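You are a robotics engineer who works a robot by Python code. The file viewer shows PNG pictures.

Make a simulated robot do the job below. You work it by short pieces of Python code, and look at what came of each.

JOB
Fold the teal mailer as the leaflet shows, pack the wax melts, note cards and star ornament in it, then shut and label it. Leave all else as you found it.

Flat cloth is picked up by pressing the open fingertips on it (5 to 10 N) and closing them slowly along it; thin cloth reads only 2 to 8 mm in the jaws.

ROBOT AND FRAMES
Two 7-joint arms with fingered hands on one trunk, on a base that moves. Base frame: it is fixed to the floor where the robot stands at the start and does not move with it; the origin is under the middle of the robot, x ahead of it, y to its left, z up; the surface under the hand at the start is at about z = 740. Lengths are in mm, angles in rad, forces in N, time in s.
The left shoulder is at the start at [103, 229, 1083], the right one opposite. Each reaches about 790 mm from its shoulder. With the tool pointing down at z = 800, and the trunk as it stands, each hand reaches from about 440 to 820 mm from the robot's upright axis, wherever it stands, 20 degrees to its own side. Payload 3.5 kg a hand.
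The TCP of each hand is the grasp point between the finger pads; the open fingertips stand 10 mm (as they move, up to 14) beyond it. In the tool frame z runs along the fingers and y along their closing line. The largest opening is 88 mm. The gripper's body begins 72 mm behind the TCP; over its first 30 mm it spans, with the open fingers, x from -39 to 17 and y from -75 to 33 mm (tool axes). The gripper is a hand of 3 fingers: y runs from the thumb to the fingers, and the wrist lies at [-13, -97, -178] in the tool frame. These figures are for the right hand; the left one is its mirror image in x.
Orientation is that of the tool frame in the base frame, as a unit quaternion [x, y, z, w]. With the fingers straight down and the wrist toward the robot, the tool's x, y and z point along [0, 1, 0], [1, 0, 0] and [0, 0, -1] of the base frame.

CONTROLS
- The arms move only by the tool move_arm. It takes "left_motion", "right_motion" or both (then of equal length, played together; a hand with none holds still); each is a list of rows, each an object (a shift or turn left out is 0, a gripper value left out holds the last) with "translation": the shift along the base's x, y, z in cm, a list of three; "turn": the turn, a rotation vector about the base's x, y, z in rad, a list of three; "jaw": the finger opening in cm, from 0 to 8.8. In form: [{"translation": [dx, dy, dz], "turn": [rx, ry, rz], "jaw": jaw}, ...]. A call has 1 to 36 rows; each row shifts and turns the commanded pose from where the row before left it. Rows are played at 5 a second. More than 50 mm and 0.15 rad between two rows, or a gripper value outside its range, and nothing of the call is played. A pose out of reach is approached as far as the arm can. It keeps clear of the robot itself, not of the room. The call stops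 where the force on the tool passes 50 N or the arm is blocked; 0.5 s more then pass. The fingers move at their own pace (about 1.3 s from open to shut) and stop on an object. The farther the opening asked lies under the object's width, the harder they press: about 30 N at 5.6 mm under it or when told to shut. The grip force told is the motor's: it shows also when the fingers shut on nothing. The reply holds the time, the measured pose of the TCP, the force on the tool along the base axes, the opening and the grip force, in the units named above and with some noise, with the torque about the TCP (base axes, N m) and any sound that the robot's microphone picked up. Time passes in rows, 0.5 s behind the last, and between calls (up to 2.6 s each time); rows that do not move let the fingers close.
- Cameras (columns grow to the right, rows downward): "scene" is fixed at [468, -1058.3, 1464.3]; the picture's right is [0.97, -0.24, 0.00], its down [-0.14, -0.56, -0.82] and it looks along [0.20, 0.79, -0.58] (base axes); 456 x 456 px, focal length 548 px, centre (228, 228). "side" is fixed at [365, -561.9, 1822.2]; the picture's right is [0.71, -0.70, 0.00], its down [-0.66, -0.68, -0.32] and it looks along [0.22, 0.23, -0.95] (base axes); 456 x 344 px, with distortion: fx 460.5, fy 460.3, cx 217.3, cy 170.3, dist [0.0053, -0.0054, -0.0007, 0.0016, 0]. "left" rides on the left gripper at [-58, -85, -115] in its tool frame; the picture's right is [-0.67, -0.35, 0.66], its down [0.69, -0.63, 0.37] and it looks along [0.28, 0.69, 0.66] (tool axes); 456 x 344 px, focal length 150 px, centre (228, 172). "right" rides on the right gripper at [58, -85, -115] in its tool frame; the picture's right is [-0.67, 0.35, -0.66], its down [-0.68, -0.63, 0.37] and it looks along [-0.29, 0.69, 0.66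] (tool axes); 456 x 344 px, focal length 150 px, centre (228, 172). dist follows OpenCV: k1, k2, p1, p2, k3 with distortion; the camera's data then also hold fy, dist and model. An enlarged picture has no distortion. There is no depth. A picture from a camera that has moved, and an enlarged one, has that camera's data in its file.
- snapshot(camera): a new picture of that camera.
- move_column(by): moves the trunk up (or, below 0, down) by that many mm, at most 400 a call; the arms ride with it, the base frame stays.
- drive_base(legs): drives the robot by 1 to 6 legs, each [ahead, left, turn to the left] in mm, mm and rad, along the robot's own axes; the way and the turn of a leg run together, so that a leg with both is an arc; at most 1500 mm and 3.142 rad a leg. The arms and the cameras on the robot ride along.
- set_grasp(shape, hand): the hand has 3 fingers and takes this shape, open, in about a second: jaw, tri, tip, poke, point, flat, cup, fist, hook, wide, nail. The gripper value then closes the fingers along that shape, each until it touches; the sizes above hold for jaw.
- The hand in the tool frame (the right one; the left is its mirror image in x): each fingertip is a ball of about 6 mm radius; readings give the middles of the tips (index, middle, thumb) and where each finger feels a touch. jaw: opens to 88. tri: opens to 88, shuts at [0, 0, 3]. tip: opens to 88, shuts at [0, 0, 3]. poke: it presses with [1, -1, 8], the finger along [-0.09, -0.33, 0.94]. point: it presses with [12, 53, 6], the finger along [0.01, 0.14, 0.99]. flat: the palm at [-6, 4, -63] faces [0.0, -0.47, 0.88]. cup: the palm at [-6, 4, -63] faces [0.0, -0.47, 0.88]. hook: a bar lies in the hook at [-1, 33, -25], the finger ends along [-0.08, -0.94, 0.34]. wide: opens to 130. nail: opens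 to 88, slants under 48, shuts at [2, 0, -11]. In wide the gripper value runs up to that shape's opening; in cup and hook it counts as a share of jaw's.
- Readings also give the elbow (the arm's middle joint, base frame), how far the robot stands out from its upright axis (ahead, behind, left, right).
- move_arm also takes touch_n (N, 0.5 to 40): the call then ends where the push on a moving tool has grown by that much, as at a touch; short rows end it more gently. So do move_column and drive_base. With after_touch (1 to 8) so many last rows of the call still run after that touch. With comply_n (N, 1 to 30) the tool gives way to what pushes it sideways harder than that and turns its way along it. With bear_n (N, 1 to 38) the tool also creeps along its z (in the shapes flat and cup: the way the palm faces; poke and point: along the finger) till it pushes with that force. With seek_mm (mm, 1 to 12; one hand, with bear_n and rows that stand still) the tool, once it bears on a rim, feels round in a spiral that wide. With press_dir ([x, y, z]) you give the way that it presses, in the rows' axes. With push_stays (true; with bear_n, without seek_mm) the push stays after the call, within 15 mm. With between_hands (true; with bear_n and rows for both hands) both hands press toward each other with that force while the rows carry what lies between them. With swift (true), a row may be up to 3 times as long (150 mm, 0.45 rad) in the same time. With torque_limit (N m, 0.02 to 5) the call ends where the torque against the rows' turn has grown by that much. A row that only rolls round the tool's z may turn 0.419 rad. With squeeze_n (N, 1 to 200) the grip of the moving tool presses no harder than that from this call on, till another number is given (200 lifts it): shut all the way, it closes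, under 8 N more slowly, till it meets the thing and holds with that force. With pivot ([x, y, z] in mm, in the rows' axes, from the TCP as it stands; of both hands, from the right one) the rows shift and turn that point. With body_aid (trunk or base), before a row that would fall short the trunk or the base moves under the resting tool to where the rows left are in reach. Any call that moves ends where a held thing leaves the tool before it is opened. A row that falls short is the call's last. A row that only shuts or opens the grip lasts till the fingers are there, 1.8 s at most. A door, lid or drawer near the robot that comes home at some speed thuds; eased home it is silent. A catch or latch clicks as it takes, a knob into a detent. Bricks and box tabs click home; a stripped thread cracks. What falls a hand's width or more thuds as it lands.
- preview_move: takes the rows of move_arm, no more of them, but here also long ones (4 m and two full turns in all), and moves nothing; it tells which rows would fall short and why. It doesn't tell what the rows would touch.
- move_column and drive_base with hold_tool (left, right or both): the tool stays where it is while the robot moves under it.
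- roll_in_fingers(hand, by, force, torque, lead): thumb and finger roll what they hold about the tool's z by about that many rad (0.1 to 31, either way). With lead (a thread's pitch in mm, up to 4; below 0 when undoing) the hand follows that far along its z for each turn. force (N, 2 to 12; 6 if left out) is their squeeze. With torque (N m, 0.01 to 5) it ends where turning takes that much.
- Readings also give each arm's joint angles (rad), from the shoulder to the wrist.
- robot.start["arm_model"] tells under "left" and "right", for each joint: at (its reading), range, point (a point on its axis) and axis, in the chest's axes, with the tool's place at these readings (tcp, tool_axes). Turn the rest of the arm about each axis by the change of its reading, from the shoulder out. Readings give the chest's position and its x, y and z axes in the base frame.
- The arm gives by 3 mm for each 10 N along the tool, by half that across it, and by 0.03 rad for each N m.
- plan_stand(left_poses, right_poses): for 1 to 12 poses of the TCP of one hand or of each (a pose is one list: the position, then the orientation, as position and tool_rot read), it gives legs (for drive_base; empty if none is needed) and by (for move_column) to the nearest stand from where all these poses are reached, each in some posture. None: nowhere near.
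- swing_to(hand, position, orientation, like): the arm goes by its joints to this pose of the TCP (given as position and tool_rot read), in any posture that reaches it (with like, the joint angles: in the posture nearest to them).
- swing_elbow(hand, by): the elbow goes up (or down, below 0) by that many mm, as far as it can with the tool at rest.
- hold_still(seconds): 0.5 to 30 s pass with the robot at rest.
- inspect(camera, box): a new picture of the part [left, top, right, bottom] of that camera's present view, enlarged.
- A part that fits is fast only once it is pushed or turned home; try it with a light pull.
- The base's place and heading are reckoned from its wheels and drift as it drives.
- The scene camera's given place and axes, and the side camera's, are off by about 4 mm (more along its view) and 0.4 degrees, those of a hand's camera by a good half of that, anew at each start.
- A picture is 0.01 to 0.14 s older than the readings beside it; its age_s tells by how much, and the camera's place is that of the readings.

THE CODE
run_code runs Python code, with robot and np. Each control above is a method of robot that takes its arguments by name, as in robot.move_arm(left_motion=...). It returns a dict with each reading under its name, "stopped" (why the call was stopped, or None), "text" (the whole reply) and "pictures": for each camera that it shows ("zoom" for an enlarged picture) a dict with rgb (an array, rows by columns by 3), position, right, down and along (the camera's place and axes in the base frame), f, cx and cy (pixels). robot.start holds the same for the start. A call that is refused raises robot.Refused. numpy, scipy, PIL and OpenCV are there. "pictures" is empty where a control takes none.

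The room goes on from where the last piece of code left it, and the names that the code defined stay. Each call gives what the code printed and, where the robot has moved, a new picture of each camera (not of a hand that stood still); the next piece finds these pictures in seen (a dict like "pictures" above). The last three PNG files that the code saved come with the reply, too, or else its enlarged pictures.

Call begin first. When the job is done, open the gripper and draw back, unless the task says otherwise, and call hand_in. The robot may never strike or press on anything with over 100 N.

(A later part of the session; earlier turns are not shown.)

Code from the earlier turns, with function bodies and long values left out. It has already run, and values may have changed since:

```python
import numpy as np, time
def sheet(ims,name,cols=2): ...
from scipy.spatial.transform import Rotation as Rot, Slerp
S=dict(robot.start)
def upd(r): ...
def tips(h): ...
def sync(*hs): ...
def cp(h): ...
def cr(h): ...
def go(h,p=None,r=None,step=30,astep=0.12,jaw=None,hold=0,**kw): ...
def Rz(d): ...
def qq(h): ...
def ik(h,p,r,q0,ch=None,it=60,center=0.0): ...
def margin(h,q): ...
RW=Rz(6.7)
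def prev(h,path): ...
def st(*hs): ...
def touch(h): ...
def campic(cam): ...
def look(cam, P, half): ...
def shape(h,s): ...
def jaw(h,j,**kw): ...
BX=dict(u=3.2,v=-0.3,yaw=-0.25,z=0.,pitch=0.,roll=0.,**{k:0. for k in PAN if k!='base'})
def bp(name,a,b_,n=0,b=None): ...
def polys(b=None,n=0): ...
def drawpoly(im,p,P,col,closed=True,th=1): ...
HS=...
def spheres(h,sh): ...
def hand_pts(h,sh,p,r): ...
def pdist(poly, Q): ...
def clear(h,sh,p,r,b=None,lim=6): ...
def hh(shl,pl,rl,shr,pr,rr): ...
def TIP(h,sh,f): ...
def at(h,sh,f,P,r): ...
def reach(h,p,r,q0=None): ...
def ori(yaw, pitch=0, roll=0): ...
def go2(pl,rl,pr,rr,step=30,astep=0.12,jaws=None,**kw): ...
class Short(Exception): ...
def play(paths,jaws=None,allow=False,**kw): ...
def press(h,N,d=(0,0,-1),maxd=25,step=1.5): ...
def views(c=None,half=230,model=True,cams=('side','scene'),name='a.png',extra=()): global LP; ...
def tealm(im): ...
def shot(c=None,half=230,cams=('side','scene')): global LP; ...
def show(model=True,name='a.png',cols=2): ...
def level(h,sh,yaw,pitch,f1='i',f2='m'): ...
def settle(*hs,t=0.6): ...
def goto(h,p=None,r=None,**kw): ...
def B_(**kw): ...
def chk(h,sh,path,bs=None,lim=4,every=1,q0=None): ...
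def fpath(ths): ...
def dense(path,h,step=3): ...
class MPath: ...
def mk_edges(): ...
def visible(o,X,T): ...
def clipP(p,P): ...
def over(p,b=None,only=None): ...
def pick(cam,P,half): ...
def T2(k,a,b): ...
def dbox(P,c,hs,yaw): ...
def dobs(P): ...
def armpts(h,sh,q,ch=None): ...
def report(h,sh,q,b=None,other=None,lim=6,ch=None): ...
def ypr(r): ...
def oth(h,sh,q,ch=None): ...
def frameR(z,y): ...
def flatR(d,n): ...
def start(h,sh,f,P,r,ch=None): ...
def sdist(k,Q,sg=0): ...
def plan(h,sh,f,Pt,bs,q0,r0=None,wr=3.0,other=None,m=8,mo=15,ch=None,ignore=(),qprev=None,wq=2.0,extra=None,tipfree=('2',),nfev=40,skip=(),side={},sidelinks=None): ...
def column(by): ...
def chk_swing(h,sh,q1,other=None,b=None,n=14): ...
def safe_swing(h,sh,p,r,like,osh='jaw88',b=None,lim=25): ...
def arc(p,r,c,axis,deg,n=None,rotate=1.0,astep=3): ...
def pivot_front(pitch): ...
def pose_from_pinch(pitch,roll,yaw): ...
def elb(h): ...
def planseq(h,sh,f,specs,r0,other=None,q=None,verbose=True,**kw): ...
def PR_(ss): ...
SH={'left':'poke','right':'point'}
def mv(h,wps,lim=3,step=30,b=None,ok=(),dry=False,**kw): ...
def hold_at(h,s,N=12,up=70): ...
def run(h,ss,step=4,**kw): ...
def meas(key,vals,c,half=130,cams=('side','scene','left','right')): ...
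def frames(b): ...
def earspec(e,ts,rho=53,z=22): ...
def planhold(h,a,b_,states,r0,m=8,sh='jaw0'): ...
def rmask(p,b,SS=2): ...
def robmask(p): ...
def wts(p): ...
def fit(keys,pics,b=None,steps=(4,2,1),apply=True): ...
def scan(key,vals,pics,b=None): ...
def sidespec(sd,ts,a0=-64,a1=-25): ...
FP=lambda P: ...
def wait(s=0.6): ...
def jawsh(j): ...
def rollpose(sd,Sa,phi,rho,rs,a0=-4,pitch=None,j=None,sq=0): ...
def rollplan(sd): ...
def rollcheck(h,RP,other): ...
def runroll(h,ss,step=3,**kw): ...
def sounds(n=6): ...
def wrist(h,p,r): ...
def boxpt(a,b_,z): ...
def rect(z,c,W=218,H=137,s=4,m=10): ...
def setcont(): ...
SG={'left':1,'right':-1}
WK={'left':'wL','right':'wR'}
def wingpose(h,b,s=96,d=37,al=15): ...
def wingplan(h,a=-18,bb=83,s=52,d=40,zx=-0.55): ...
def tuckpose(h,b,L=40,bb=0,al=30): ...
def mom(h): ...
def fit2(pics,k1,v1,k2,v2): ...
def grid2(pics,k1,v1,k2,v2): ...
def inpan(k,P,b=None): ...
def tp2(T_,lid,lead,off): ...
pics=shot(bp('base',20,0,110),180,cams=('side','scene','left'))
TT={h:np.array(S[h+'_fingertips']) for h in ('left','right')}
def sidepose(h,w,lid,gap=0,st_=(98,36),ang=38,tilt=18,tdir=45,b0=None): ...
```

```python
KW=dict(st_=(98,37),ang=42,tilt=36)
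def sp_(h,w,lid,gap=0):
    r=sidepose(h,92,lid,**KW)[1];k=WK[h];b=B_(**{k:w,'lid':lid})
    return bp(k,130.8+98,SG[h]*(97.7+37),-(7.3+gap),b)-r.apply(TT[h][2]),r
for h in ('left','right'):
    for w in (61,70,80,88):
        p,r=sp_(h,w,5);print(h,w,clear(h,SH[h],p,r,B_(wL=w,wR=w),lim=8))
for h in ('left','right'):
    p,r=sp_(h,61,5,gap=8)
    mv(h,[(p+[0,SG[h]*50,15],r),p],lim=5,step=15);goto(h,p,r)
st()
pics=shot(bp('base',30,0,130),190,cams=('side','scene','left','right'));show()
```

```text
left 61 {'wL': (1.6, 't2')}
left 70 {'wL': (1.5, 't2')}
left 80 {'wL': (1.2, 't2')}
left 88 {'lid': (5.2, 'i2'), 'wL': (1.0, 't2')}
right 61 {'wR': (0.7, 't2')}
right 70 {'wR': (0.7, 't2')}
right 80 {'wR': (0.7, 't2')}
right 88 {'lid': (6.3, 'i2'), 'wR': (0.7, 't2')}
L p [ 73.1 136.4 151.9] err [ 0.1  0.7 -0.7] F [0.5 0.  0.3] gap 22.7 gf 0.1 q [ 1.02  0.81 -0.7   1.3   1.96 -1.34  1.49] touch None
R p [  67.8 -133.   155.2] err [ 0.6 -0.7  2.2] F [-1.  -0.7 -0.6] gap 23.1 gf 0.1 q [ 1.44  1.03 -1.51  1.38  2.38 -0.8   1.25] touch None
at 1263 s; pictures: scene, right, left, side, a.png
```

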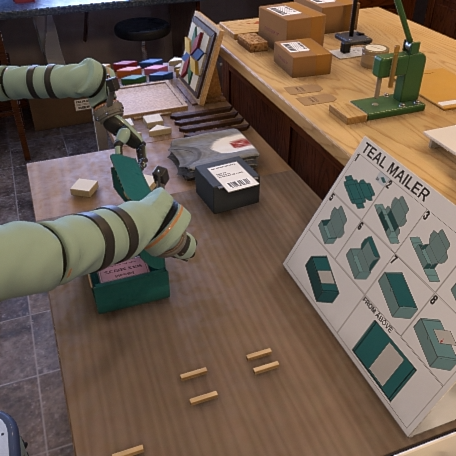

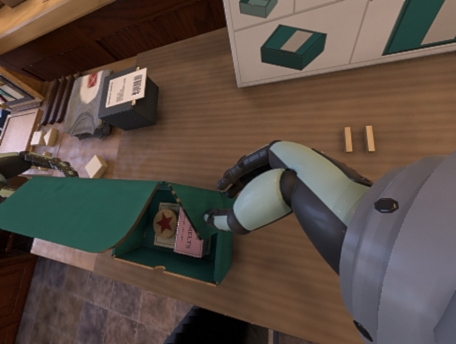

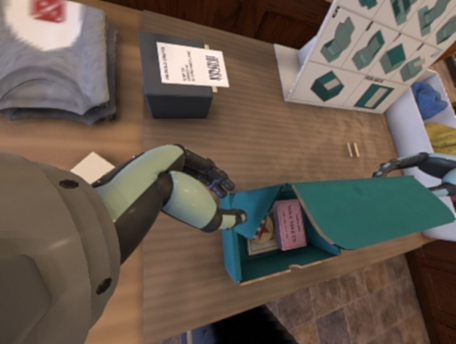

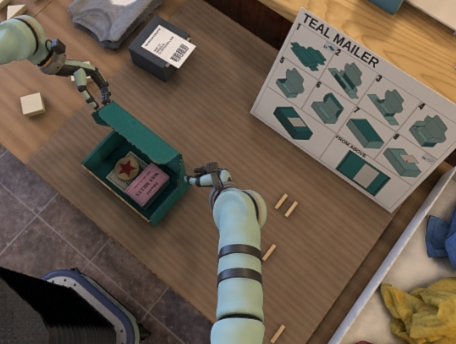

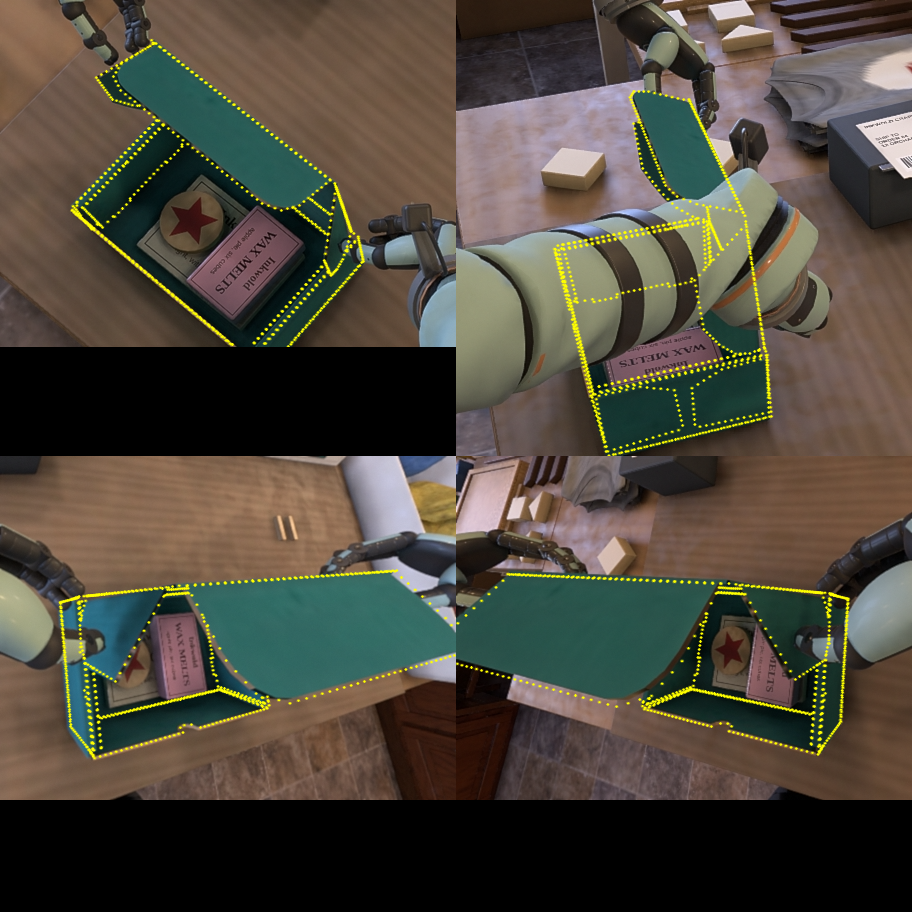

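```python
print(elb('left'),elb('right'))
upd(robot.swing_elbow(hand='right',by=float(elb('left')[2]-elb('right')[2]-30)));upd(robot.swing_elbow(hand='left',by=-30));settle();print(elb('left'),elb('right'));st()
for h in ('left','right'):
    goto(h,*sp_(h,61,5,gap=8))
    print(prev(h,[sp_(h,92,ps) for ps in (5,15,25,35,45,55,60)]))
def both(fn,step=1.5,**kw):
    a=fn('left');c=fn('right');return go2(a[0],a[1],c[0],c[1],step=step,astep=0.04,**kw)
for w in (61,70,80,88):
    both(lambda h:sp_(h,w,5),touch_n=8)
wait();st()
pics=shot(bp('base',30,0,130),190,cams=('side','left','right'));BX['wL']=BX['wR']=86
fit(['lid','wL','wR'],pics,steps=(4,2,1));fit(['u','v','yaw','lid','T','wL','wR'],pics,steps=(1,.5));show()
for h in ('left','right'): print(np.round(inpan(WK[h],tips(h))-[130.8,SG[h]*97.7,0],1))
```

```text
[-217.23  401.59  285.6 ] [-201.39 -411.51  390.8 ]
[-224.15  379.54  252.3 ] [-228.94 -388.04  253.8 ]
L p [ 73.2 136.6 151.6] err [0. 0. 0.] F [-0.4  0.3  0.5] gap 22.7 gf 0.0 q [ 0.94  0.68 -0.46  1.29  1.84 -1.54  1.55] touch None
R p [  67.8 -132.9  155. ] err [0. 0. 0.] F [0.5 0.5 1.1] gap 23.1 gf 0.0 q [ 0.93  0.73 -0.5   1.36  1.83 -1.49  1.61] touch None
every row is in reach
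every row is in reach
L p [ 60.7 116.2 153.8] err [0.1 3.  1.8] F [ 0.4  1.4 -0.5] gap 23.6 gf 0.2 q [ 0.92  0.68 -0.48  1.38  1.8  -1.51  1.63] touch  [-, -, [-3.6, -22.3, 10.9]]
R p [  54.9 -111.2  150.3] err [-0.6 -1.7 -2. ] F [-0.4 -1.3 -0.7] gap 24.1 gf 0.0 q [ 0.9   0.72 -0.52  1.44  1.78 -1.45  1.67] touch  [-, -, [3.0, -22.4, 9.7]]
{'lid': 8.0, 'wL': 86.0, 'wR': 91.0}
{'u': 16.4, 'v': 3.5, 'yaw': -0.7, 'lid': 8.0, 'T': 63.5, 'wL': 88.5, 'wR': 89.5}
[[ 78.9   2.7 -11.5]
 [ 70.9  11.5 -19.3]
 [101.3  31.1  -9.8]]
[[ 75.5  -5.4 -12.3]
 [ 67.2 -14.2 -20.1]
 [ 98.5 -33.7 -10.8]]
at 1276 s; pictures: scene, right, left, side, a.png
```

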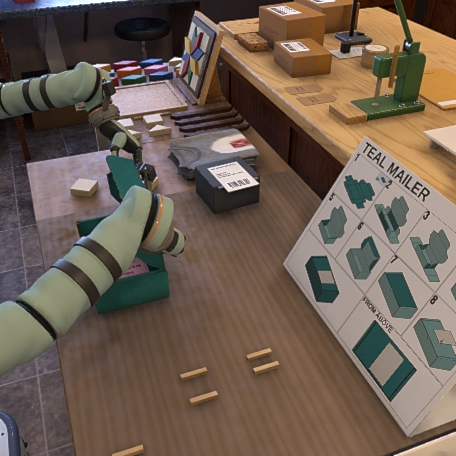

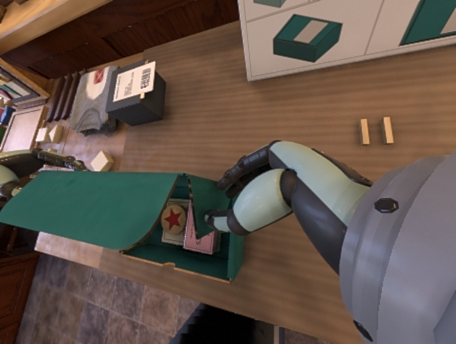

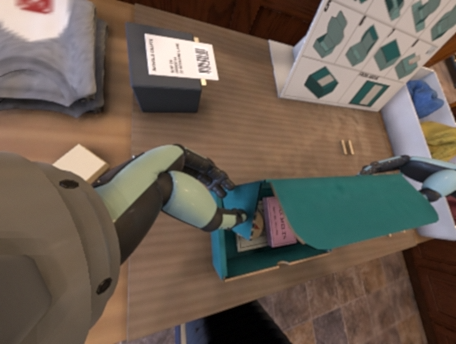

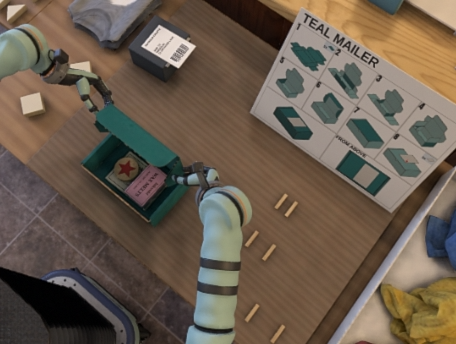

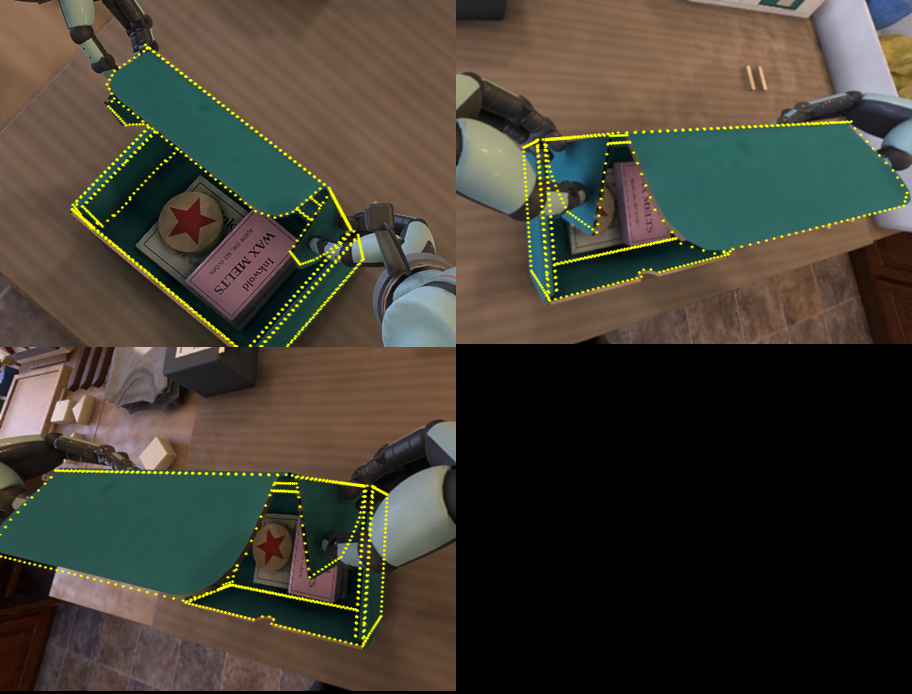

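```python
def rotabout(h,c,R):
    return c+R.apply(cp(h)-c),R*cr(h)
lat=Rz(BX['yaw']).apply([0,1.,0])
Rv=lambda deg:Rot.from_rotvec(-lat*np.radians(deg))   # positive = closing direction of the lid
both(lambda h:rotabout(h,cp(h)+cr(h).apply(TT[h][2]),Rv(-7)))
for k in range(8):
    both(lambda h:(cp(h)-SG[h]*lat*1.0,cr(h)));upd(robot.hold_still(seconds=0.7))
    f={h:RW.inv().apply(S[h+'_mean force']) for h in ('left','right')};print(np.round(f['left'],1),np.round(f['right'],1),[x is not None for x in (S.get('left_touch') or [])],touch('left'),touch('right'))
    if (f['left'][1]-f['right'][1])/2>6.5: break
pics=shot(bp('base',30,0,130),190,cams=('side','left','right'))
fit(['lid','wL','wR'],pics,steps=(4,2,1));fit(['u','v','yaw','lid','T','wL','wR'],pics,steps=(1,.5));show()
for h in ('left','right'): print(np.round(inpan(WK[h],tips(h))-[130.8,SG[h]*97.7,0],1))
```

```text
[0.2 1.5 0.3] [ 0.  -1.7 -0.6] [False, False, True]  [-, -, [-2.7, -21.3, 9.7]]  [-, -, [2.9, -22.2, 9.9]]
[ 0.3  1.8 -0.2] [-0.1 -1.4  0.2] [False, False, True]  [-, -, [-3.2, -21.9, 10.5]]  [-, -, [3.2, -22.0, 11.0]]
[ 0.3  1.4 -0.7] [ 0.2 -1.8  0.5] [False, False, True]  [-, -, [-2.6, -22.2, 9.4]]  [[7.3, 18.8, 10.9], -, [3.6, -21.3, 9.6]]
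[-0.1  1.8  0.4] [-0.1 -2.4 -0.6] [True, False, True]  [[-8.1, 19.5, 9.7], -, [-2.3, -22.0, 10.8]]  [[7.9, 19.2, 11.3], -, [3.5, -22.0, 9.6]]
[ 0.4  4.4 -0.1] [ 0.  -4.7 -0.1] [True, False, True]  [[-7.8, 18.4, 9.8], -, [-3.7, -21.1, 10.5]]  [[8.2, 19.0, 11.2], -, [2.3, -20.8, 9.8]]
>> stopped in row 1 (left hand): the held thing left the tool; the commanded pose is now the measured one
Traceback (most recent call last):
  File "code163", line 7, in <module>
    both(lambda h:(cp(h)-SG[h]*lat*1.0,cr(h)));upd(robot.hold_still(seconds=0.7))
    ~~~~^^^^^^^^^^^^^^^^^^^^^^^^^^^^^^^^^^^^^^
  File "code162", line 7, in both
    a=fn('left');c=fn('right');return go2(a[0],a[1],c[0],c[1],step=step,astep=0.04,**kw)
                                      ~~~^^^^^^^^^^^^^^^^^^^^^^^^^^^^^^^^^^^^^^^^^^^^^^^
  File "code21", line 5, in go2
    return play({'left':line(*CMD['left'],pl,rl,n=n),'right':line(*CMD['right'],pr,rr,n=n)},jaws,**kw)
  File "code22", line 6, in play
    if res['stopped'] and 'touch_n' not in kw and 'torque_limit' not in kw and not allow: raise Short(res['stopped'])
                                                                                          ^^^^^^^^^^^^^^^^^^^^^^^^^^^
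Short: stopped in row 1 (left hand): the held thing left the tool; the commanded pose is now the measured one
at 1286 s; pictures: scene, right, left, side
```

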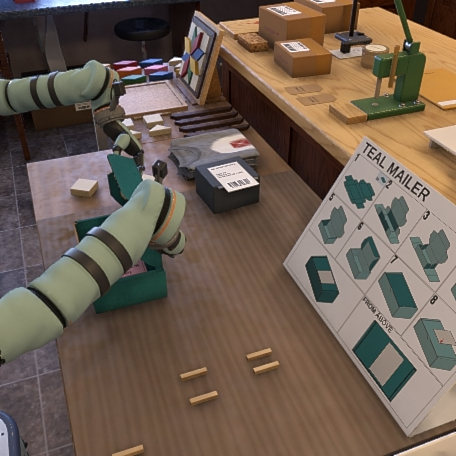

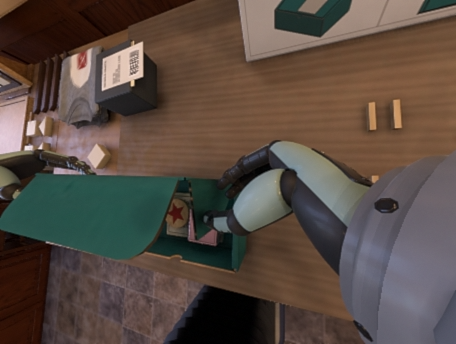

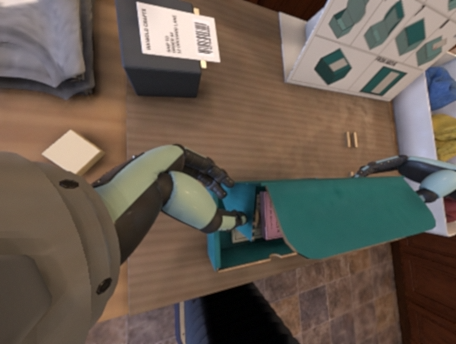

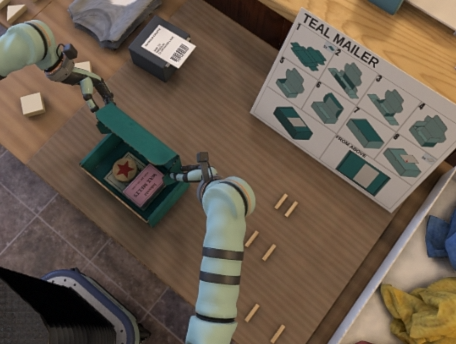

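```python
def mf(t=0.7):
    upd(robot.hold_still(seconds=t));return {h:RW.inv().apply(S[h+'_mean force']) for h in ('left','right')}
print(mf());st()
pics=shot(bp('base',30,0,130),190,cams=('side','left','right'))
fit(['u','lid','wL','wR'],pics,steps=(4,2,1));fit(['u','v','yaw','lid','T','wL','wR'],pics,steps=(1,.5));show()
for h in ('left','right'): print(np.round(inpan(WK[h],tips(h))-[130.8,SG[h]*97.7,0],1))
```

```text
{'left': array([ 0.48,  1.89, -0.7 ]), 'right': array([-0.45, -1.2 ,  0.29])}
L p [ 60.6 111.7 154.4] err [0.  0.1 0.4] F [0.5 1.9 0. ] gap 25.7 gf 0.1 q [ 0.99  0.66 -0.53  1.28  1.9  -1.6   1.69] touch  [[-7.0, 19.5, 10.4], -, [-1.8, -25.5, 10.6]]
R p [  53.8 -104.9  150. ] err [-0.1  0.1 -0.1] F [-0.  -1.2  0.3] gap 24.0 gf 0.0 q [ 0.97  0.7  -0.57  1.35  1.89 -1.54  1.74] touch  [-, -, [2.9, -21.4, 10.4]]
{'u': 12.4, 'lid': 5.0, 'wL': 93.5, 'wR': 100.5}
{'u': 12.4, 'v': 5.5, 'yaw': -0.3, 'lid': 5.0, 'T': 65.5, 'wL': 98.5, 'wR': 94.5}
[[ 75.8   1.2  -3.8]
 [ 69.9  10.  -14.4]
 [103.7  32.3  -8.4]]
[[ 74.4  -6.8  -8.6]
 [ 66.4 -16.7 -18.3]
 [ 99.1 -35.6 -11. ]]
at 1287 s; pictures: scene, side, a.png
```

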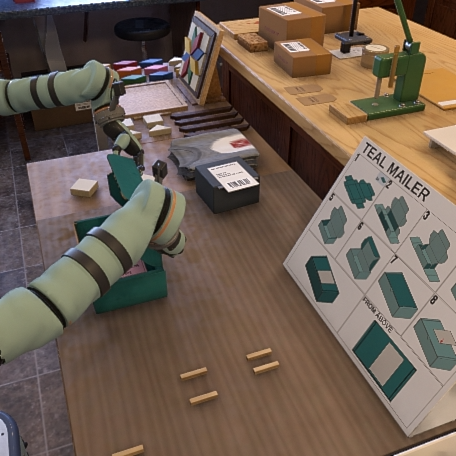

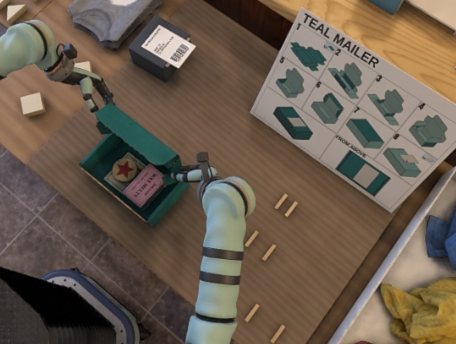

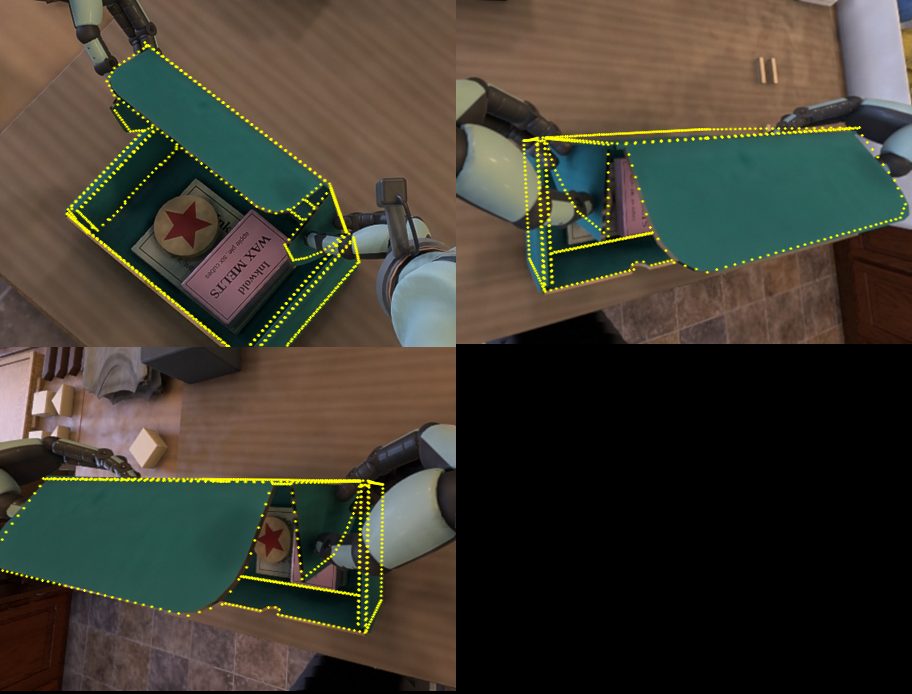

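```python
sync('left','right')
def both(fn,step=1.5,**kw):
    a=fn('left');c=fn('right');kw.setdefault('allow',True);return go2(a[0],a[1],c[0],c[1],step=step,astep=0.04,**kw)
tg={h:(cp(h)+SG[h]*lat*34+[3,0,0],cr(h)) for h in ('left','right')}
for k in range(3):
    r=both(lambda h:tg[h],step=2.5)
    if not r['stopped']: break
wait();st()
pics=shot(bp('base',30,0,130),190,cams=('side','left','right'));BX['wL']=BX['wR']=66
fit(['u','lid','wL','wR'],pics,steps=(4,2,1));fit(['u','v','yaw','lid','T','wL','wR'],pics,steps=(1,.5));show()
TT={h:np.array(S[h+'_fingertips']) for h in ('left','right')};print(TT)
```

```text
L p [ 64.7 144.1 151.9] err [ 0.6 -1.5 -2.5] F [0.4 0.7 0.1] gap 24.7 gf 0.0 q [ 0.98  0.7  -0.5   1.24  1.96 -1.63  1.63] touch None
R p [  57.7 -139.8  149.4] err [ 1.3 -0.9 -0.6] F [-0.4 -0.3  0.6] gap 24.1 gf 0.1 q [ 0.95  0.75 -0.54  1.32  1.94 -1.56  1.67] touch None
{'u': 11.4, 'lid': 5.0, 'wL': 76.0, 'wR': 83.0}
{'u': 10.9, 'v': 5.0, 'yaw': -0.3, 'lid': 5.0, 'T': 65.0, 'wL': 75.5, 'wR': 83.0}
{'left': array([[ -4.5,  16.3,   2.9],
       [  9.4,  18. ,   2.9],
       [ -0.4, -19.7,   1.3]]), 'right': array([[  6.7,  17.4,   2.6],
       [ -9.4,  17.5,   2.6],
       [ -0.2, -19.2,   2.8]])}
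at 1291 s; pictures: scene, right, left, side, a.png
```

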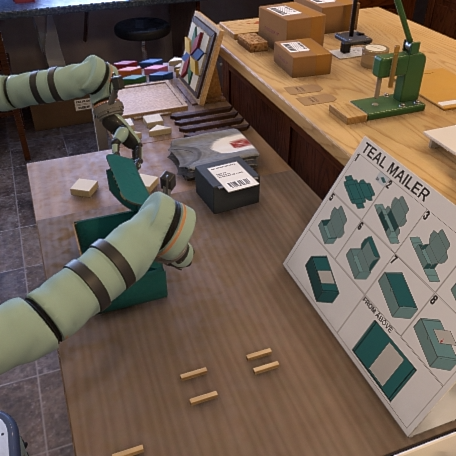

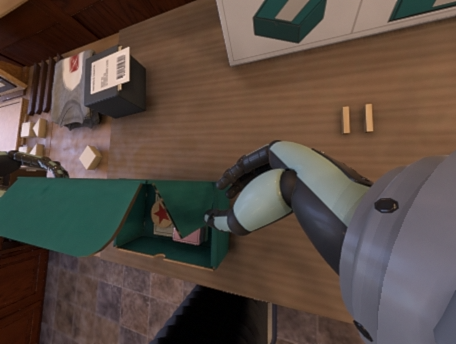

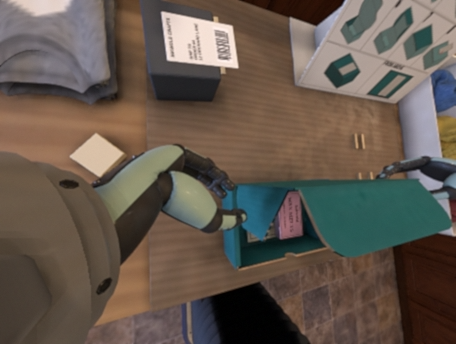

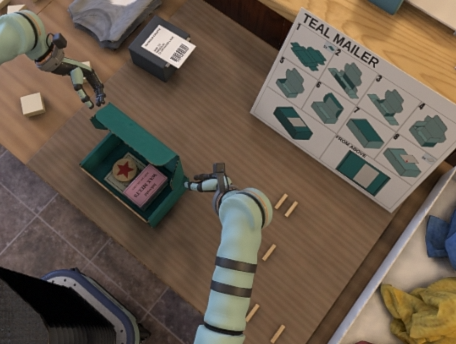

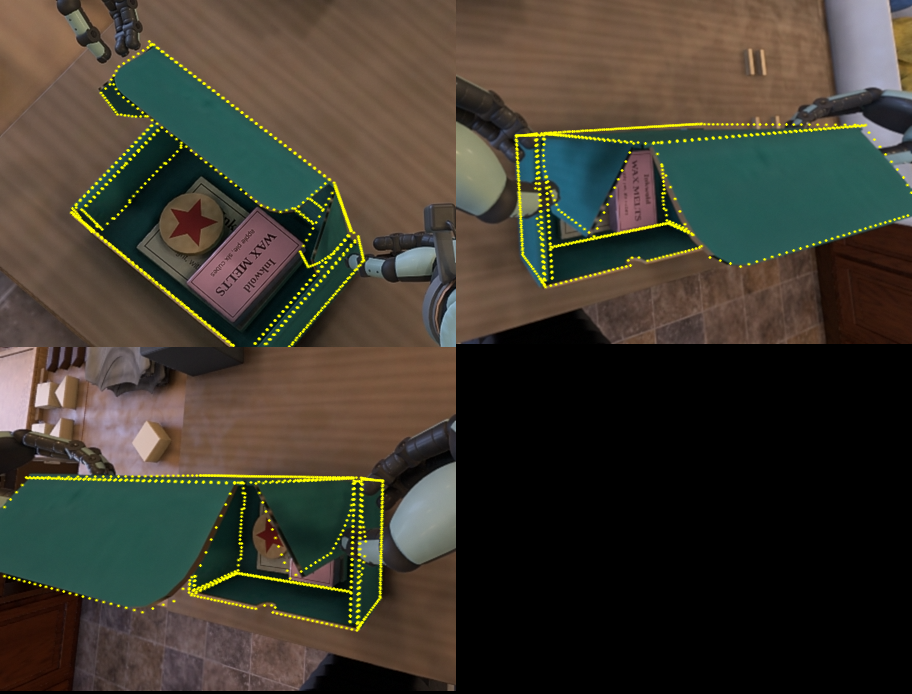

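```python
jaw('left',46);jaw('right',46);wait(1);SH['left']=SH['right']=jawsh(46)
TT={h:np.array(S[h+'_fingertips']) for h in ('left','right')};print(TT)
def cornerpose(h,w,lid,tilt=30,st_=(98,38),inb=15,gapw=0,gapl=0):
    sg=SG[h];k=WK[h];b=B_(**{k:94,'lid':lid});R,t=frames(b)['lid'];es,eb,ed=R.T
    Tc=bp(k,130.8+st_[0],sg*(97.7+st_[1]),-9.4,b);Ft=TT[h][:2].mean(0);D=np.linalg.norm(Ft-TT[h][2])
    Tl=(Tc-t)@R;db=sg*(97.7-inb)-Tl[1];dn=-8.5-Tl[2];ds=-np.sqrt(D*D-db*db-dn*dn)
    y=(ds*es+db*eb+dn*ed)/D
    r=frameR(-sg*eb,y);x=r.apply([1,0,0]);sgn=np.sign(x@(es-ed))
    r=r*Rot.from_rotvec([0,-sgn*np.radians(tilt),0])
    p=Tc-r.apply(TT[h][2])
    return p+sg*eb*gapw-ed*gapl,r
for tilt in (15,25,35):
  for h in ('left','right'):
    q=qq(h);o=[]
    for ps in (5,25,45,62):
        p,r=cornerpose(h,94,ps,tilt);b=B_(wL=94,wR=94,lid=ps);q,e=ik(h,p,r,q,center=.3);o.append((round(q[5],2),round(margin(h,q),2),round(e,1)))
    print(tilt,h,np.array(o).tolist(),report(h,SH[h],q,b,lim=10),np.round(inpan('lid',p+r.apply(TT[h]),b)-[130.8,SG[h]*97.7,0],1).tolist())
```

```text
{'left': array([[ -4.9,  27.7,   2.9],
       [  9.1,  29.1,   2.9],
       [ -0.2, -29.6,   2.6]]), 'right': array([[  6.4,  28.2,   2.8],
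       [ -8.7,  29.5,   2.8],
       [ -0.5, -30.3,   3.3]])}
15 left [[-1.05, 0.99, 0.0], [-0.78, 0.93, 0.0], [-0.75, 0.81, 0.0], [-1.02, 0.59, 0.0]] {'lid': (5.5, 'm2'), 'wL': (2.8, 't2'), 'SL': (7.1, 't2'), 'PL': (6.4, 't2'), 'IL': (8.7, 't2')} [[76.2, 5.9, -13.9], [63.5, 9.5, -9.0], [98.0, 7.4, 39.3]]
15 right [[-1.03, 1.01, 0.0], [-0.76, 0.92, 0.0], [-0.69, 0.84, 0.0], [-0.95, 0.62, 0.0]] {'lid': (5.6, 'm2'), 'wR': (3.3, 't2'), 'SR': (8.2, 't2'), 'PR': (7.5, 't2'), 'IR': (9.9, 't2')} [[75.4, -6.1, -15.1], [62.1, -10.0, -9.1], [98.0, -7.4, 39.3]]
25 left [[-1.16, 1.04, 0.0], [-0.82, 0.87, 0.0], [-0.51, 0.83, 0.0], [-0.69, 0.74, 0.0]] {'lid': (6.7, 'm2'), 'wL': (2.8, 't2'), 'SL': (7.3, 't2'), 'PL': (6.5, 't2'), 'IL': (8.8, 't2')} [[75.9, 5.2, -13.7], [63.9, 11.1, -9.3], [98.0, 7.4, 39.3]]
25 right [[-1.15, 1.05, 0.0], [-0.81, 0.86, 0.0], [-0.47, 0.82, 0.0], [-0.62, 0.77, 0.0]] {'lid': (6.7, 'm2'), 'wR': (3.1, 't2'), 'SR': (8.4, 't2'), 'PR': (7.7, 't2'), 'IR': (10.0, 't2')} [[75.2, -5.0, -14.9], [62.6, -11.3, -9.4], [98.0, -7.4, 39.3]]
35 left [[-1.28, 1.06, 0.0], [-0.92, 0.81, 0.0], [-0.5, 0.72, 0.0], [0.2, 0.78, 0.0]] {'lid': (7.2, 'i2'), 'wL': (2.8, 't2'), 'SL': (7.4, 't2'), 'PL': (6.6, 't2'), 'IL': (8.9, 't2')} [[75.5, 4.5, -13.5], [64.6, 12.5, -9.6], [98.0, 7.4, 39.3]]
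35 right [[-1.28, 1.08, 0.0], [-0.93, 0.81, 0.0], [-0.52, 0.71, 0.0], [0.02, 0.76, 0.0]] {'lid': (7.3, 'i2'), 'wR': (2.9, 't2'), 'SR': (8.5, 't2'), 'PR': (7.8, 't2')} [[74.7, -3.9, -14.7], [63.3, -12.5, -9.8], [98.0, -7.4, 39.3]]
at 1294 s; pictures: scene, right, left, side
```

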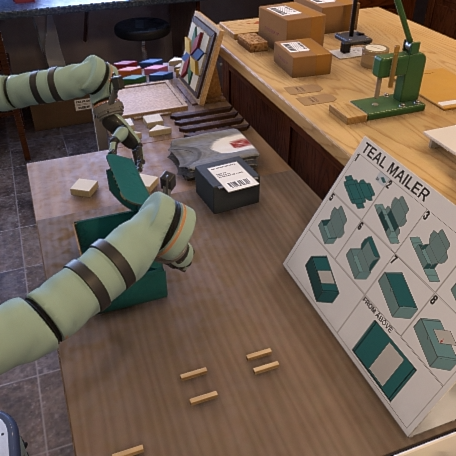

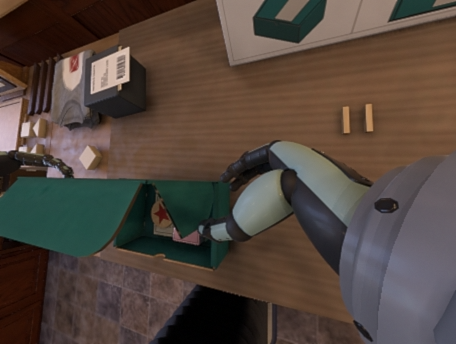

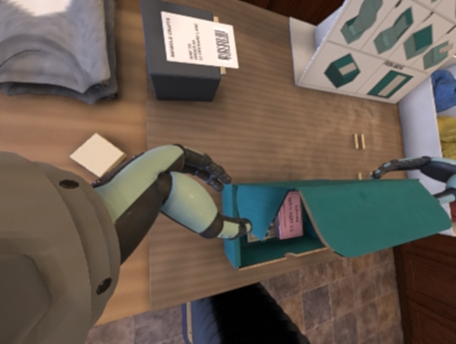

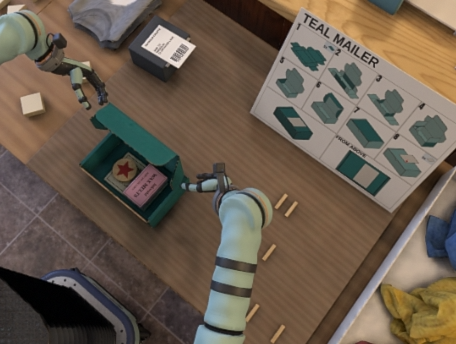

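```python
def cornerpose(h,w,lid,tilt=30,st_=(98,38),inb=15,gapw=0,gapl=0):
    sg=SG[h];k=WK[h];b=B_(**{k:w,'lid':lid});R,t=frames(b)['lid'];es,eb,ed=R.T
    Tc=bp(k,130.8+st_[0],sg*(97.7+st_[1]),-9.4,b);Ft=TT[h][:2].mean(0);D=np.linalg.norm(Ft-TT[h][2])
    Tl=(Tc-t)@R;db=sg*(97.7-inb)-Tl[1];dn=-8.5-Tl[2];ds=-np.sqrt(D*D-db*db-dn*dn)
    y=(ds*es+db*eb+dn*ed)/D;z=-sg*eb;z=z-(z@y)*y
    r=frameR(z,y);x=r.apply([1,0,0]);sgn=np.sign(x@(es-ed))
    r=r*Rot.from_rotvec([0,-sgn*np.radians(tilt),0])
    p=Tc-r.apply(TT[h][2])
    return p+sg*eb*gapw-ed*gapl,r
for tilt in (15,25,35):
  for h in ('left','right'):
    q=qq(h);o=[]
    for ps in (5,25,45,62):
        p,r=cornerpose(h,94,ps,tilt);b=B_(wL=94,wR=94,lid=ps);q,e=ik(h,p,r,q,center=.3);o.append((round(q[5],2),round(margin(h,q),2),round(e,1)))
    print(tilt,h,np.array(o).tolist(),report(h,SH[h],q,b,lim=10),np.round(inpan('lid',p+r.apply(TT[h]),b)-[130.8,SG[h]*97.7,0],1).tolist())
```

```text
15 left [[-1.64, 0.73, 0.0], [-1.5, 0.75, 0.0], [-1.41, 0.72, 0.0], [-1.4, 0.67, 0.0]] {'lid': (-1.9, 'm2'), 'wL': (2.7, 't2'), 'SL': (7.3, 't2'), 'PL': (6.6, 't2'), 'IL': (8.8, 't2')} [[78.5, -16.1, -9.4], [65.2, -13.3, -5.7], [98.0, 7.4, 39.3]]
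15 right [[-1.61, 0.73, 0.0], [-1.47, 0.76, 0.0], [-1.37, 0.73, 0.0], [-1.36, 0.68, 0.0]] {'lid': (-2.0, 'm2'), 'wR': (2.8, 't2'), 'SR': (8.4, 't2'), 'PR': (7.7, 't2'), 'IR': (9.9, 't2')} [[77.8, 16.0, -10.8], [63.8, 12.8, -6.1], [98.0, -7.4, 39.3]]
25 left [[-1.64, 0.77, 0.0], [-1.43, 0.84, 0.0], [-1.23, 0.83, 0.0], [-1.14, 0.78, 0.0]] {'lid': (-1.2, 'm2'), 'wL': (2.7, 't2'), 'SL': (7.4, 't2'), 'PL': (6.7, 't2'), 'IL': (8.9, 't2')} [[78.3, -16.8, -9.0], [65.4, -11.9, -6.5], [98.0, 7.4, 39.3]]
25 right [[-1.63, 0.76, 0.0], [-1.4, 0.85, 0.0], [-1.2, 0.84, 0.0], [-1.1, 0.79, 0.0]] {'lid': (-1.3, 'm2'), 'wR': (2.7, 't2'), 'SR': (8.6, 't2'), 'PR': (7.8, 't2'), 'IR': (10.0, 't2')} [[77.7, 17.0, -10.3], [64.0, 11.6, -6.8], [98.0, -7.4, 39.3]]
35 left [[-1.65, 0.81, 0.0], [-1.37, 0.92, 0.0], [-1.09, 0.92, 0.0], [-0.89, 0.89, 0.0]] {'lid': (-0.4, 'm2'), 'wL': (2.7, 't2'), 'SL': (7.5, 't2'), 'PL': (6.8, 't2'), 'IL': (9.0, 't2')} [[78.0, -17.4, -8.5], [65.8, -10.6, -7.3], [98.0, 7.4, 39.3]]
35 right [[-1.64, 0.8, 0.0], [-1.36, 0.93, 0.0], [-1.07, 0.93, 0.0], [-0.86, 0.9, 0.0]] {'lid': (-0.6, 'm2'), 'wR': (2.5, 't2'), 'SR': (8.7, 't2'), 'PR': (8.0, 't2')} [[77.5, 18.0, -9.7], [64.5, 10.5, -7.6], [98.0, -7.4, 39.3]]
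at 1294 s; pictures: none, as the robot has not moved
```

```python
sync('left','right');lat=Rz(BX['yaw']).apply([0,1.,0])
CP=lambda h,ps,**k:cornerpose(h,94,ps,tilt=36,**k)
for h in ('left','right'):
    p,r=CP(h,5,gapw=32,gapl=4);mv(h,[(p+SG[h]*lat*8,r),p],lim=4,step=8);goto(h,p,r)
both(lambda h:CP(h,5,gapw=0,gapl=3),step=2,touch_n=5);wait();st()
pics=shot(bp('base',30,0,130),190,cams=('side','left','right'));BX['wL']=BX['wR']=93
fit(['u','lid','wL','wR'],pics,steps=(2,1));fit(['u','v','yaw','lid','T','wL','wR'],pics,steps=(1,.5));show()
for h in ('left','right'): print(np.round(inpan('lid',tips(h))-[130.8,SG[h]*97.7,0],1).tolist())
```

```text
L p [ 67.1 100.2 152.7] err [ 1.2 -0.3  0.7] F [ 0.2  1.5 -1. ] gap 45.7 gf 0.1 q [ 0.98  0.5  -0.32  0.99  2.08 -1.62  0.84] touch  [-, -, [-2.6, -31.8, 8.9]]
R p [ 62.8 -90.1 152.7] err [-2.8  1.   1.3] F [-0.8 -0.9 -1.7] gap 45.6 gf 0.1 q [ 0.98  0.52 -0.37  1.02  2.1  -1.59  0.9 ] touch  [-, -, [2.3, -29.1, 7.5]]
{'u': 8.9, 'lid': 5.0, 'wL': 87.0, 'wR': 95.0}
{'u': 8.9, 'v': 5.0, 'yaw': -0.7, 'lid': 5.0, 'T': 64.5, 'wL': 87.0, 'wR': 96.0}
[[78.7, -17.2, -14.1], [66.5, -10.1, -13.0], [98.8, 7.4, 34.3]]
[[78.7, 19.7, -12.5], [65.8, 12.0, -10.6], [99.3, -6.2, 36.2]]
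at 1304 s; pictures: scene, right, left, side, a.png
```

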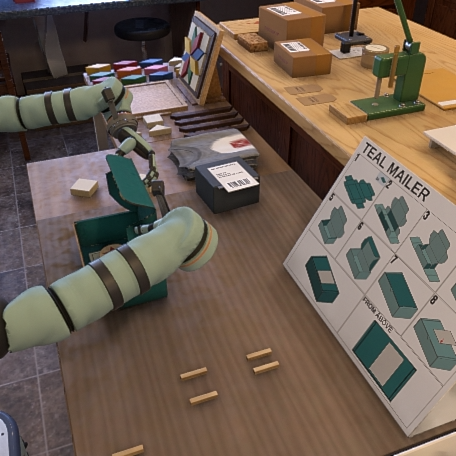

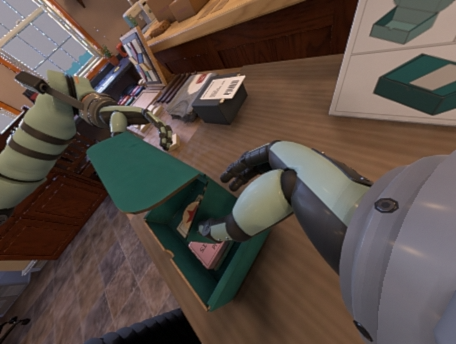

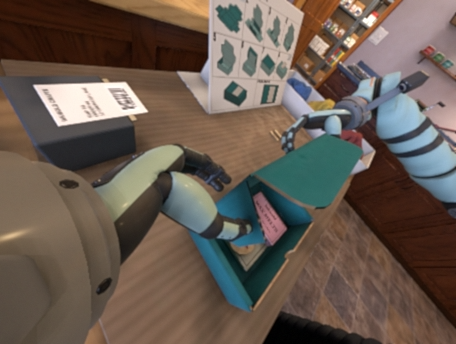

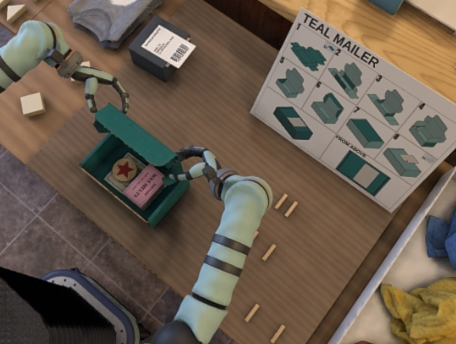

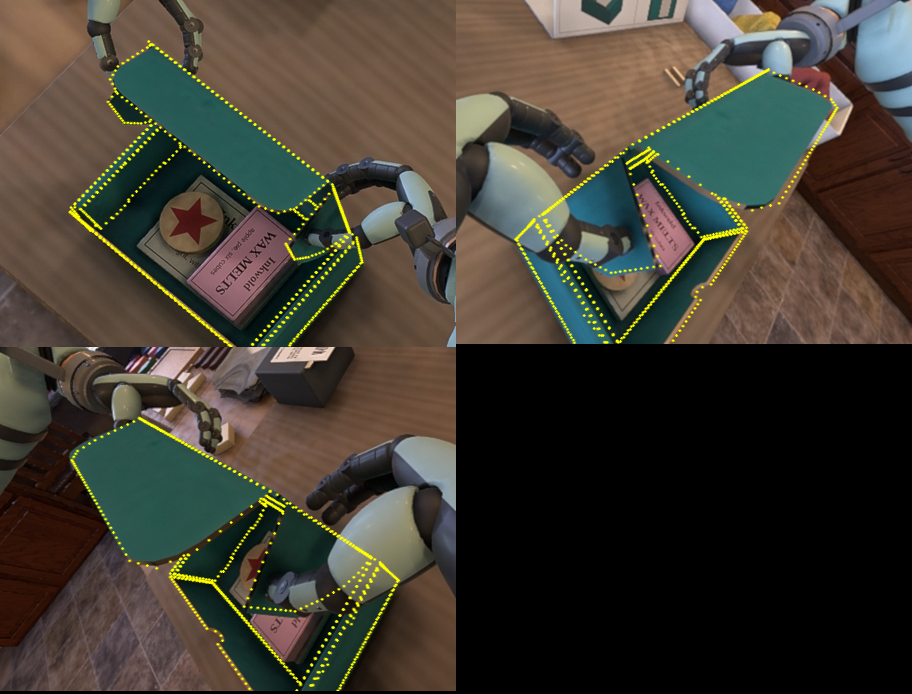

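```python
BX['u']=10.2;BX['yaw']=-0.5;GW={'left':-2.0,'right':-0.3}
for ps in (5,9,13,17,22):
    r=both(lambda h:CP(h,ps,gapw=GW[h],gapl=0),step=2,touch_n=6)
    if r['stopped']: break
print(mf());st()
BX['lid']=22;BX['wL']=BX['wR']=94
LP={'l':look('left',bp('base',40,98,70),45),'r':look('right',bp('base',40,-98,70),45),'s':look('side',bp('base',40,-98,70),60),'s2':look('side',bp('base',20,0,100),170)}
show(False)
```

```text
{'left': array([-0.17,  0.92,  0.55]), 'right': array([ 1.35, -0.97,  0.79])}
L p [ 39.2  95.6 143. ] err [ 0.9 -2.9  0. ] F [0.6 1.1 0.5] gap 45.0 gf 0.0 q [ 0.76  0.51 -0.26  1.35  1.89 -1.42  0.69] touch  [-, -, [-2.2, -28.9, 7.1]]
R p [ 34.8 -91.3 144.2] err [-2.7 -0.5  1.5] F [ 1.2 -0.4  1.1] gap 46.3 gf 0.1 q [ 0.76  0.55 -0.3   1.37  1.91 -1.39  0.74] touch  [-, [-10.2, 25.5, 6.0], [2.6, -27.2, 7.0]]
at 1312 s; pictures: scene, right, left, side, a.png
```

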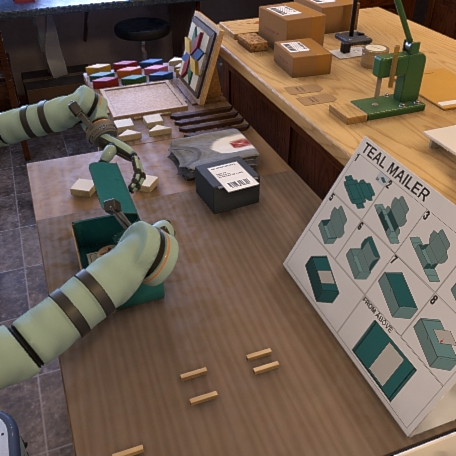

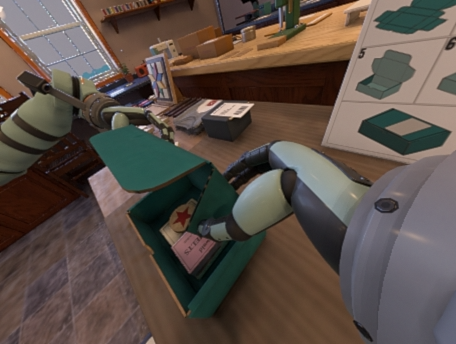

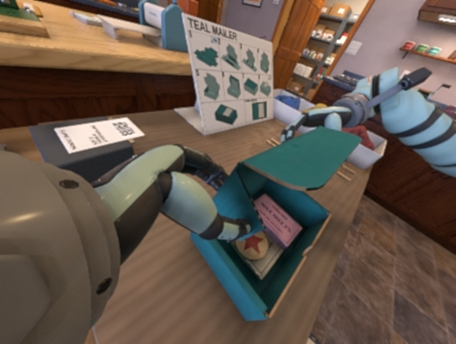

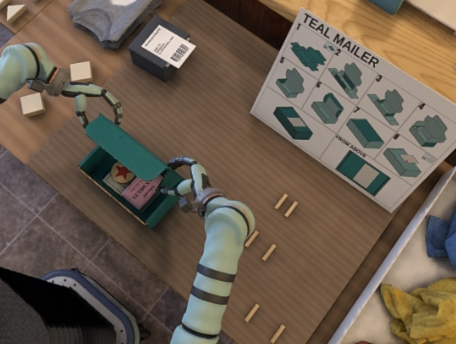

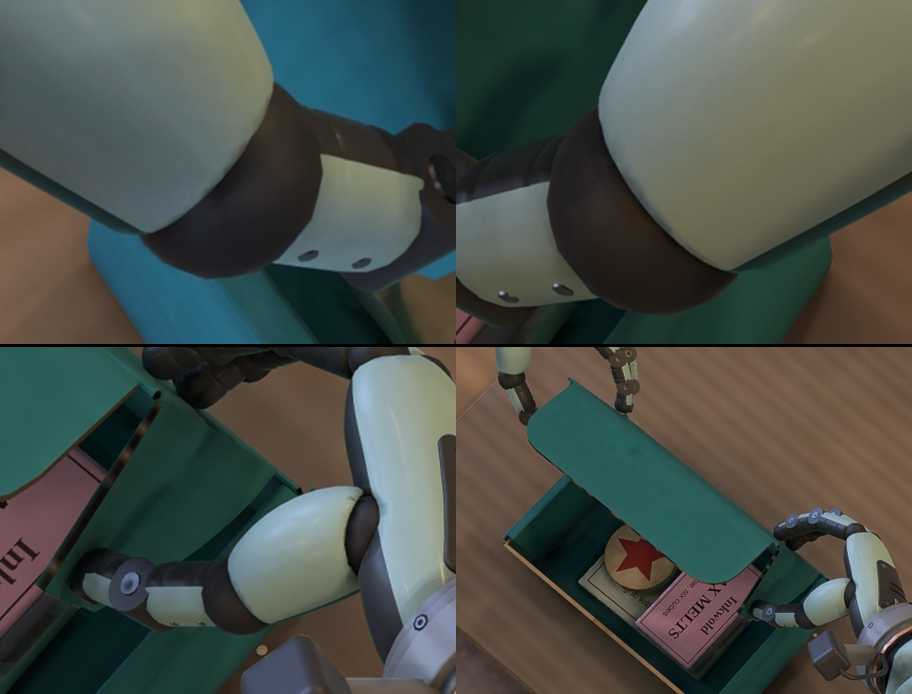

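```python
pics=shot(bp('base',20,0,100),170,cams=('side','scene','left','right'))
BX['lid']=18
fit(['u','yaw','v','lid'],pics,steps=(4,2,1));fit(['u','v','yaw','lid','T','wL','wR'],pics,steps=(2,1,.5))
a=look('right',bp('base',35,98,70),50);c=look('left',bp('base',35,-98,70),50)
sheet([over(p) for p in pics]+[a['rgb'],c['rgb']],'a.png',3)
for h in ('left','right'): print(np.round(inpan('lid',tips(h))-[130.8,SG[h]*97.7,0],1).tolist())
```

```text
{'u': 6.2, 'yaw': -1.1, 'v': 4.0, 'lid': 17.0}
{'u': 6.2, 'v': 4.0, 'yaw': -1.0, 'lid': 17.0, 'T': 64.0, 'wL': 94.0, 'wR': 96.0}
[[77.3, -21.0, -5.8], [65.1, -13.9, -5.7], [93.3, 4.3, 43.2]]
[[78.2, 20.2, -4.9], [66.1, 11.9, -4.4], [95.4, -6.9, 44.5]]
at 1312 s; pictures: a.png
```

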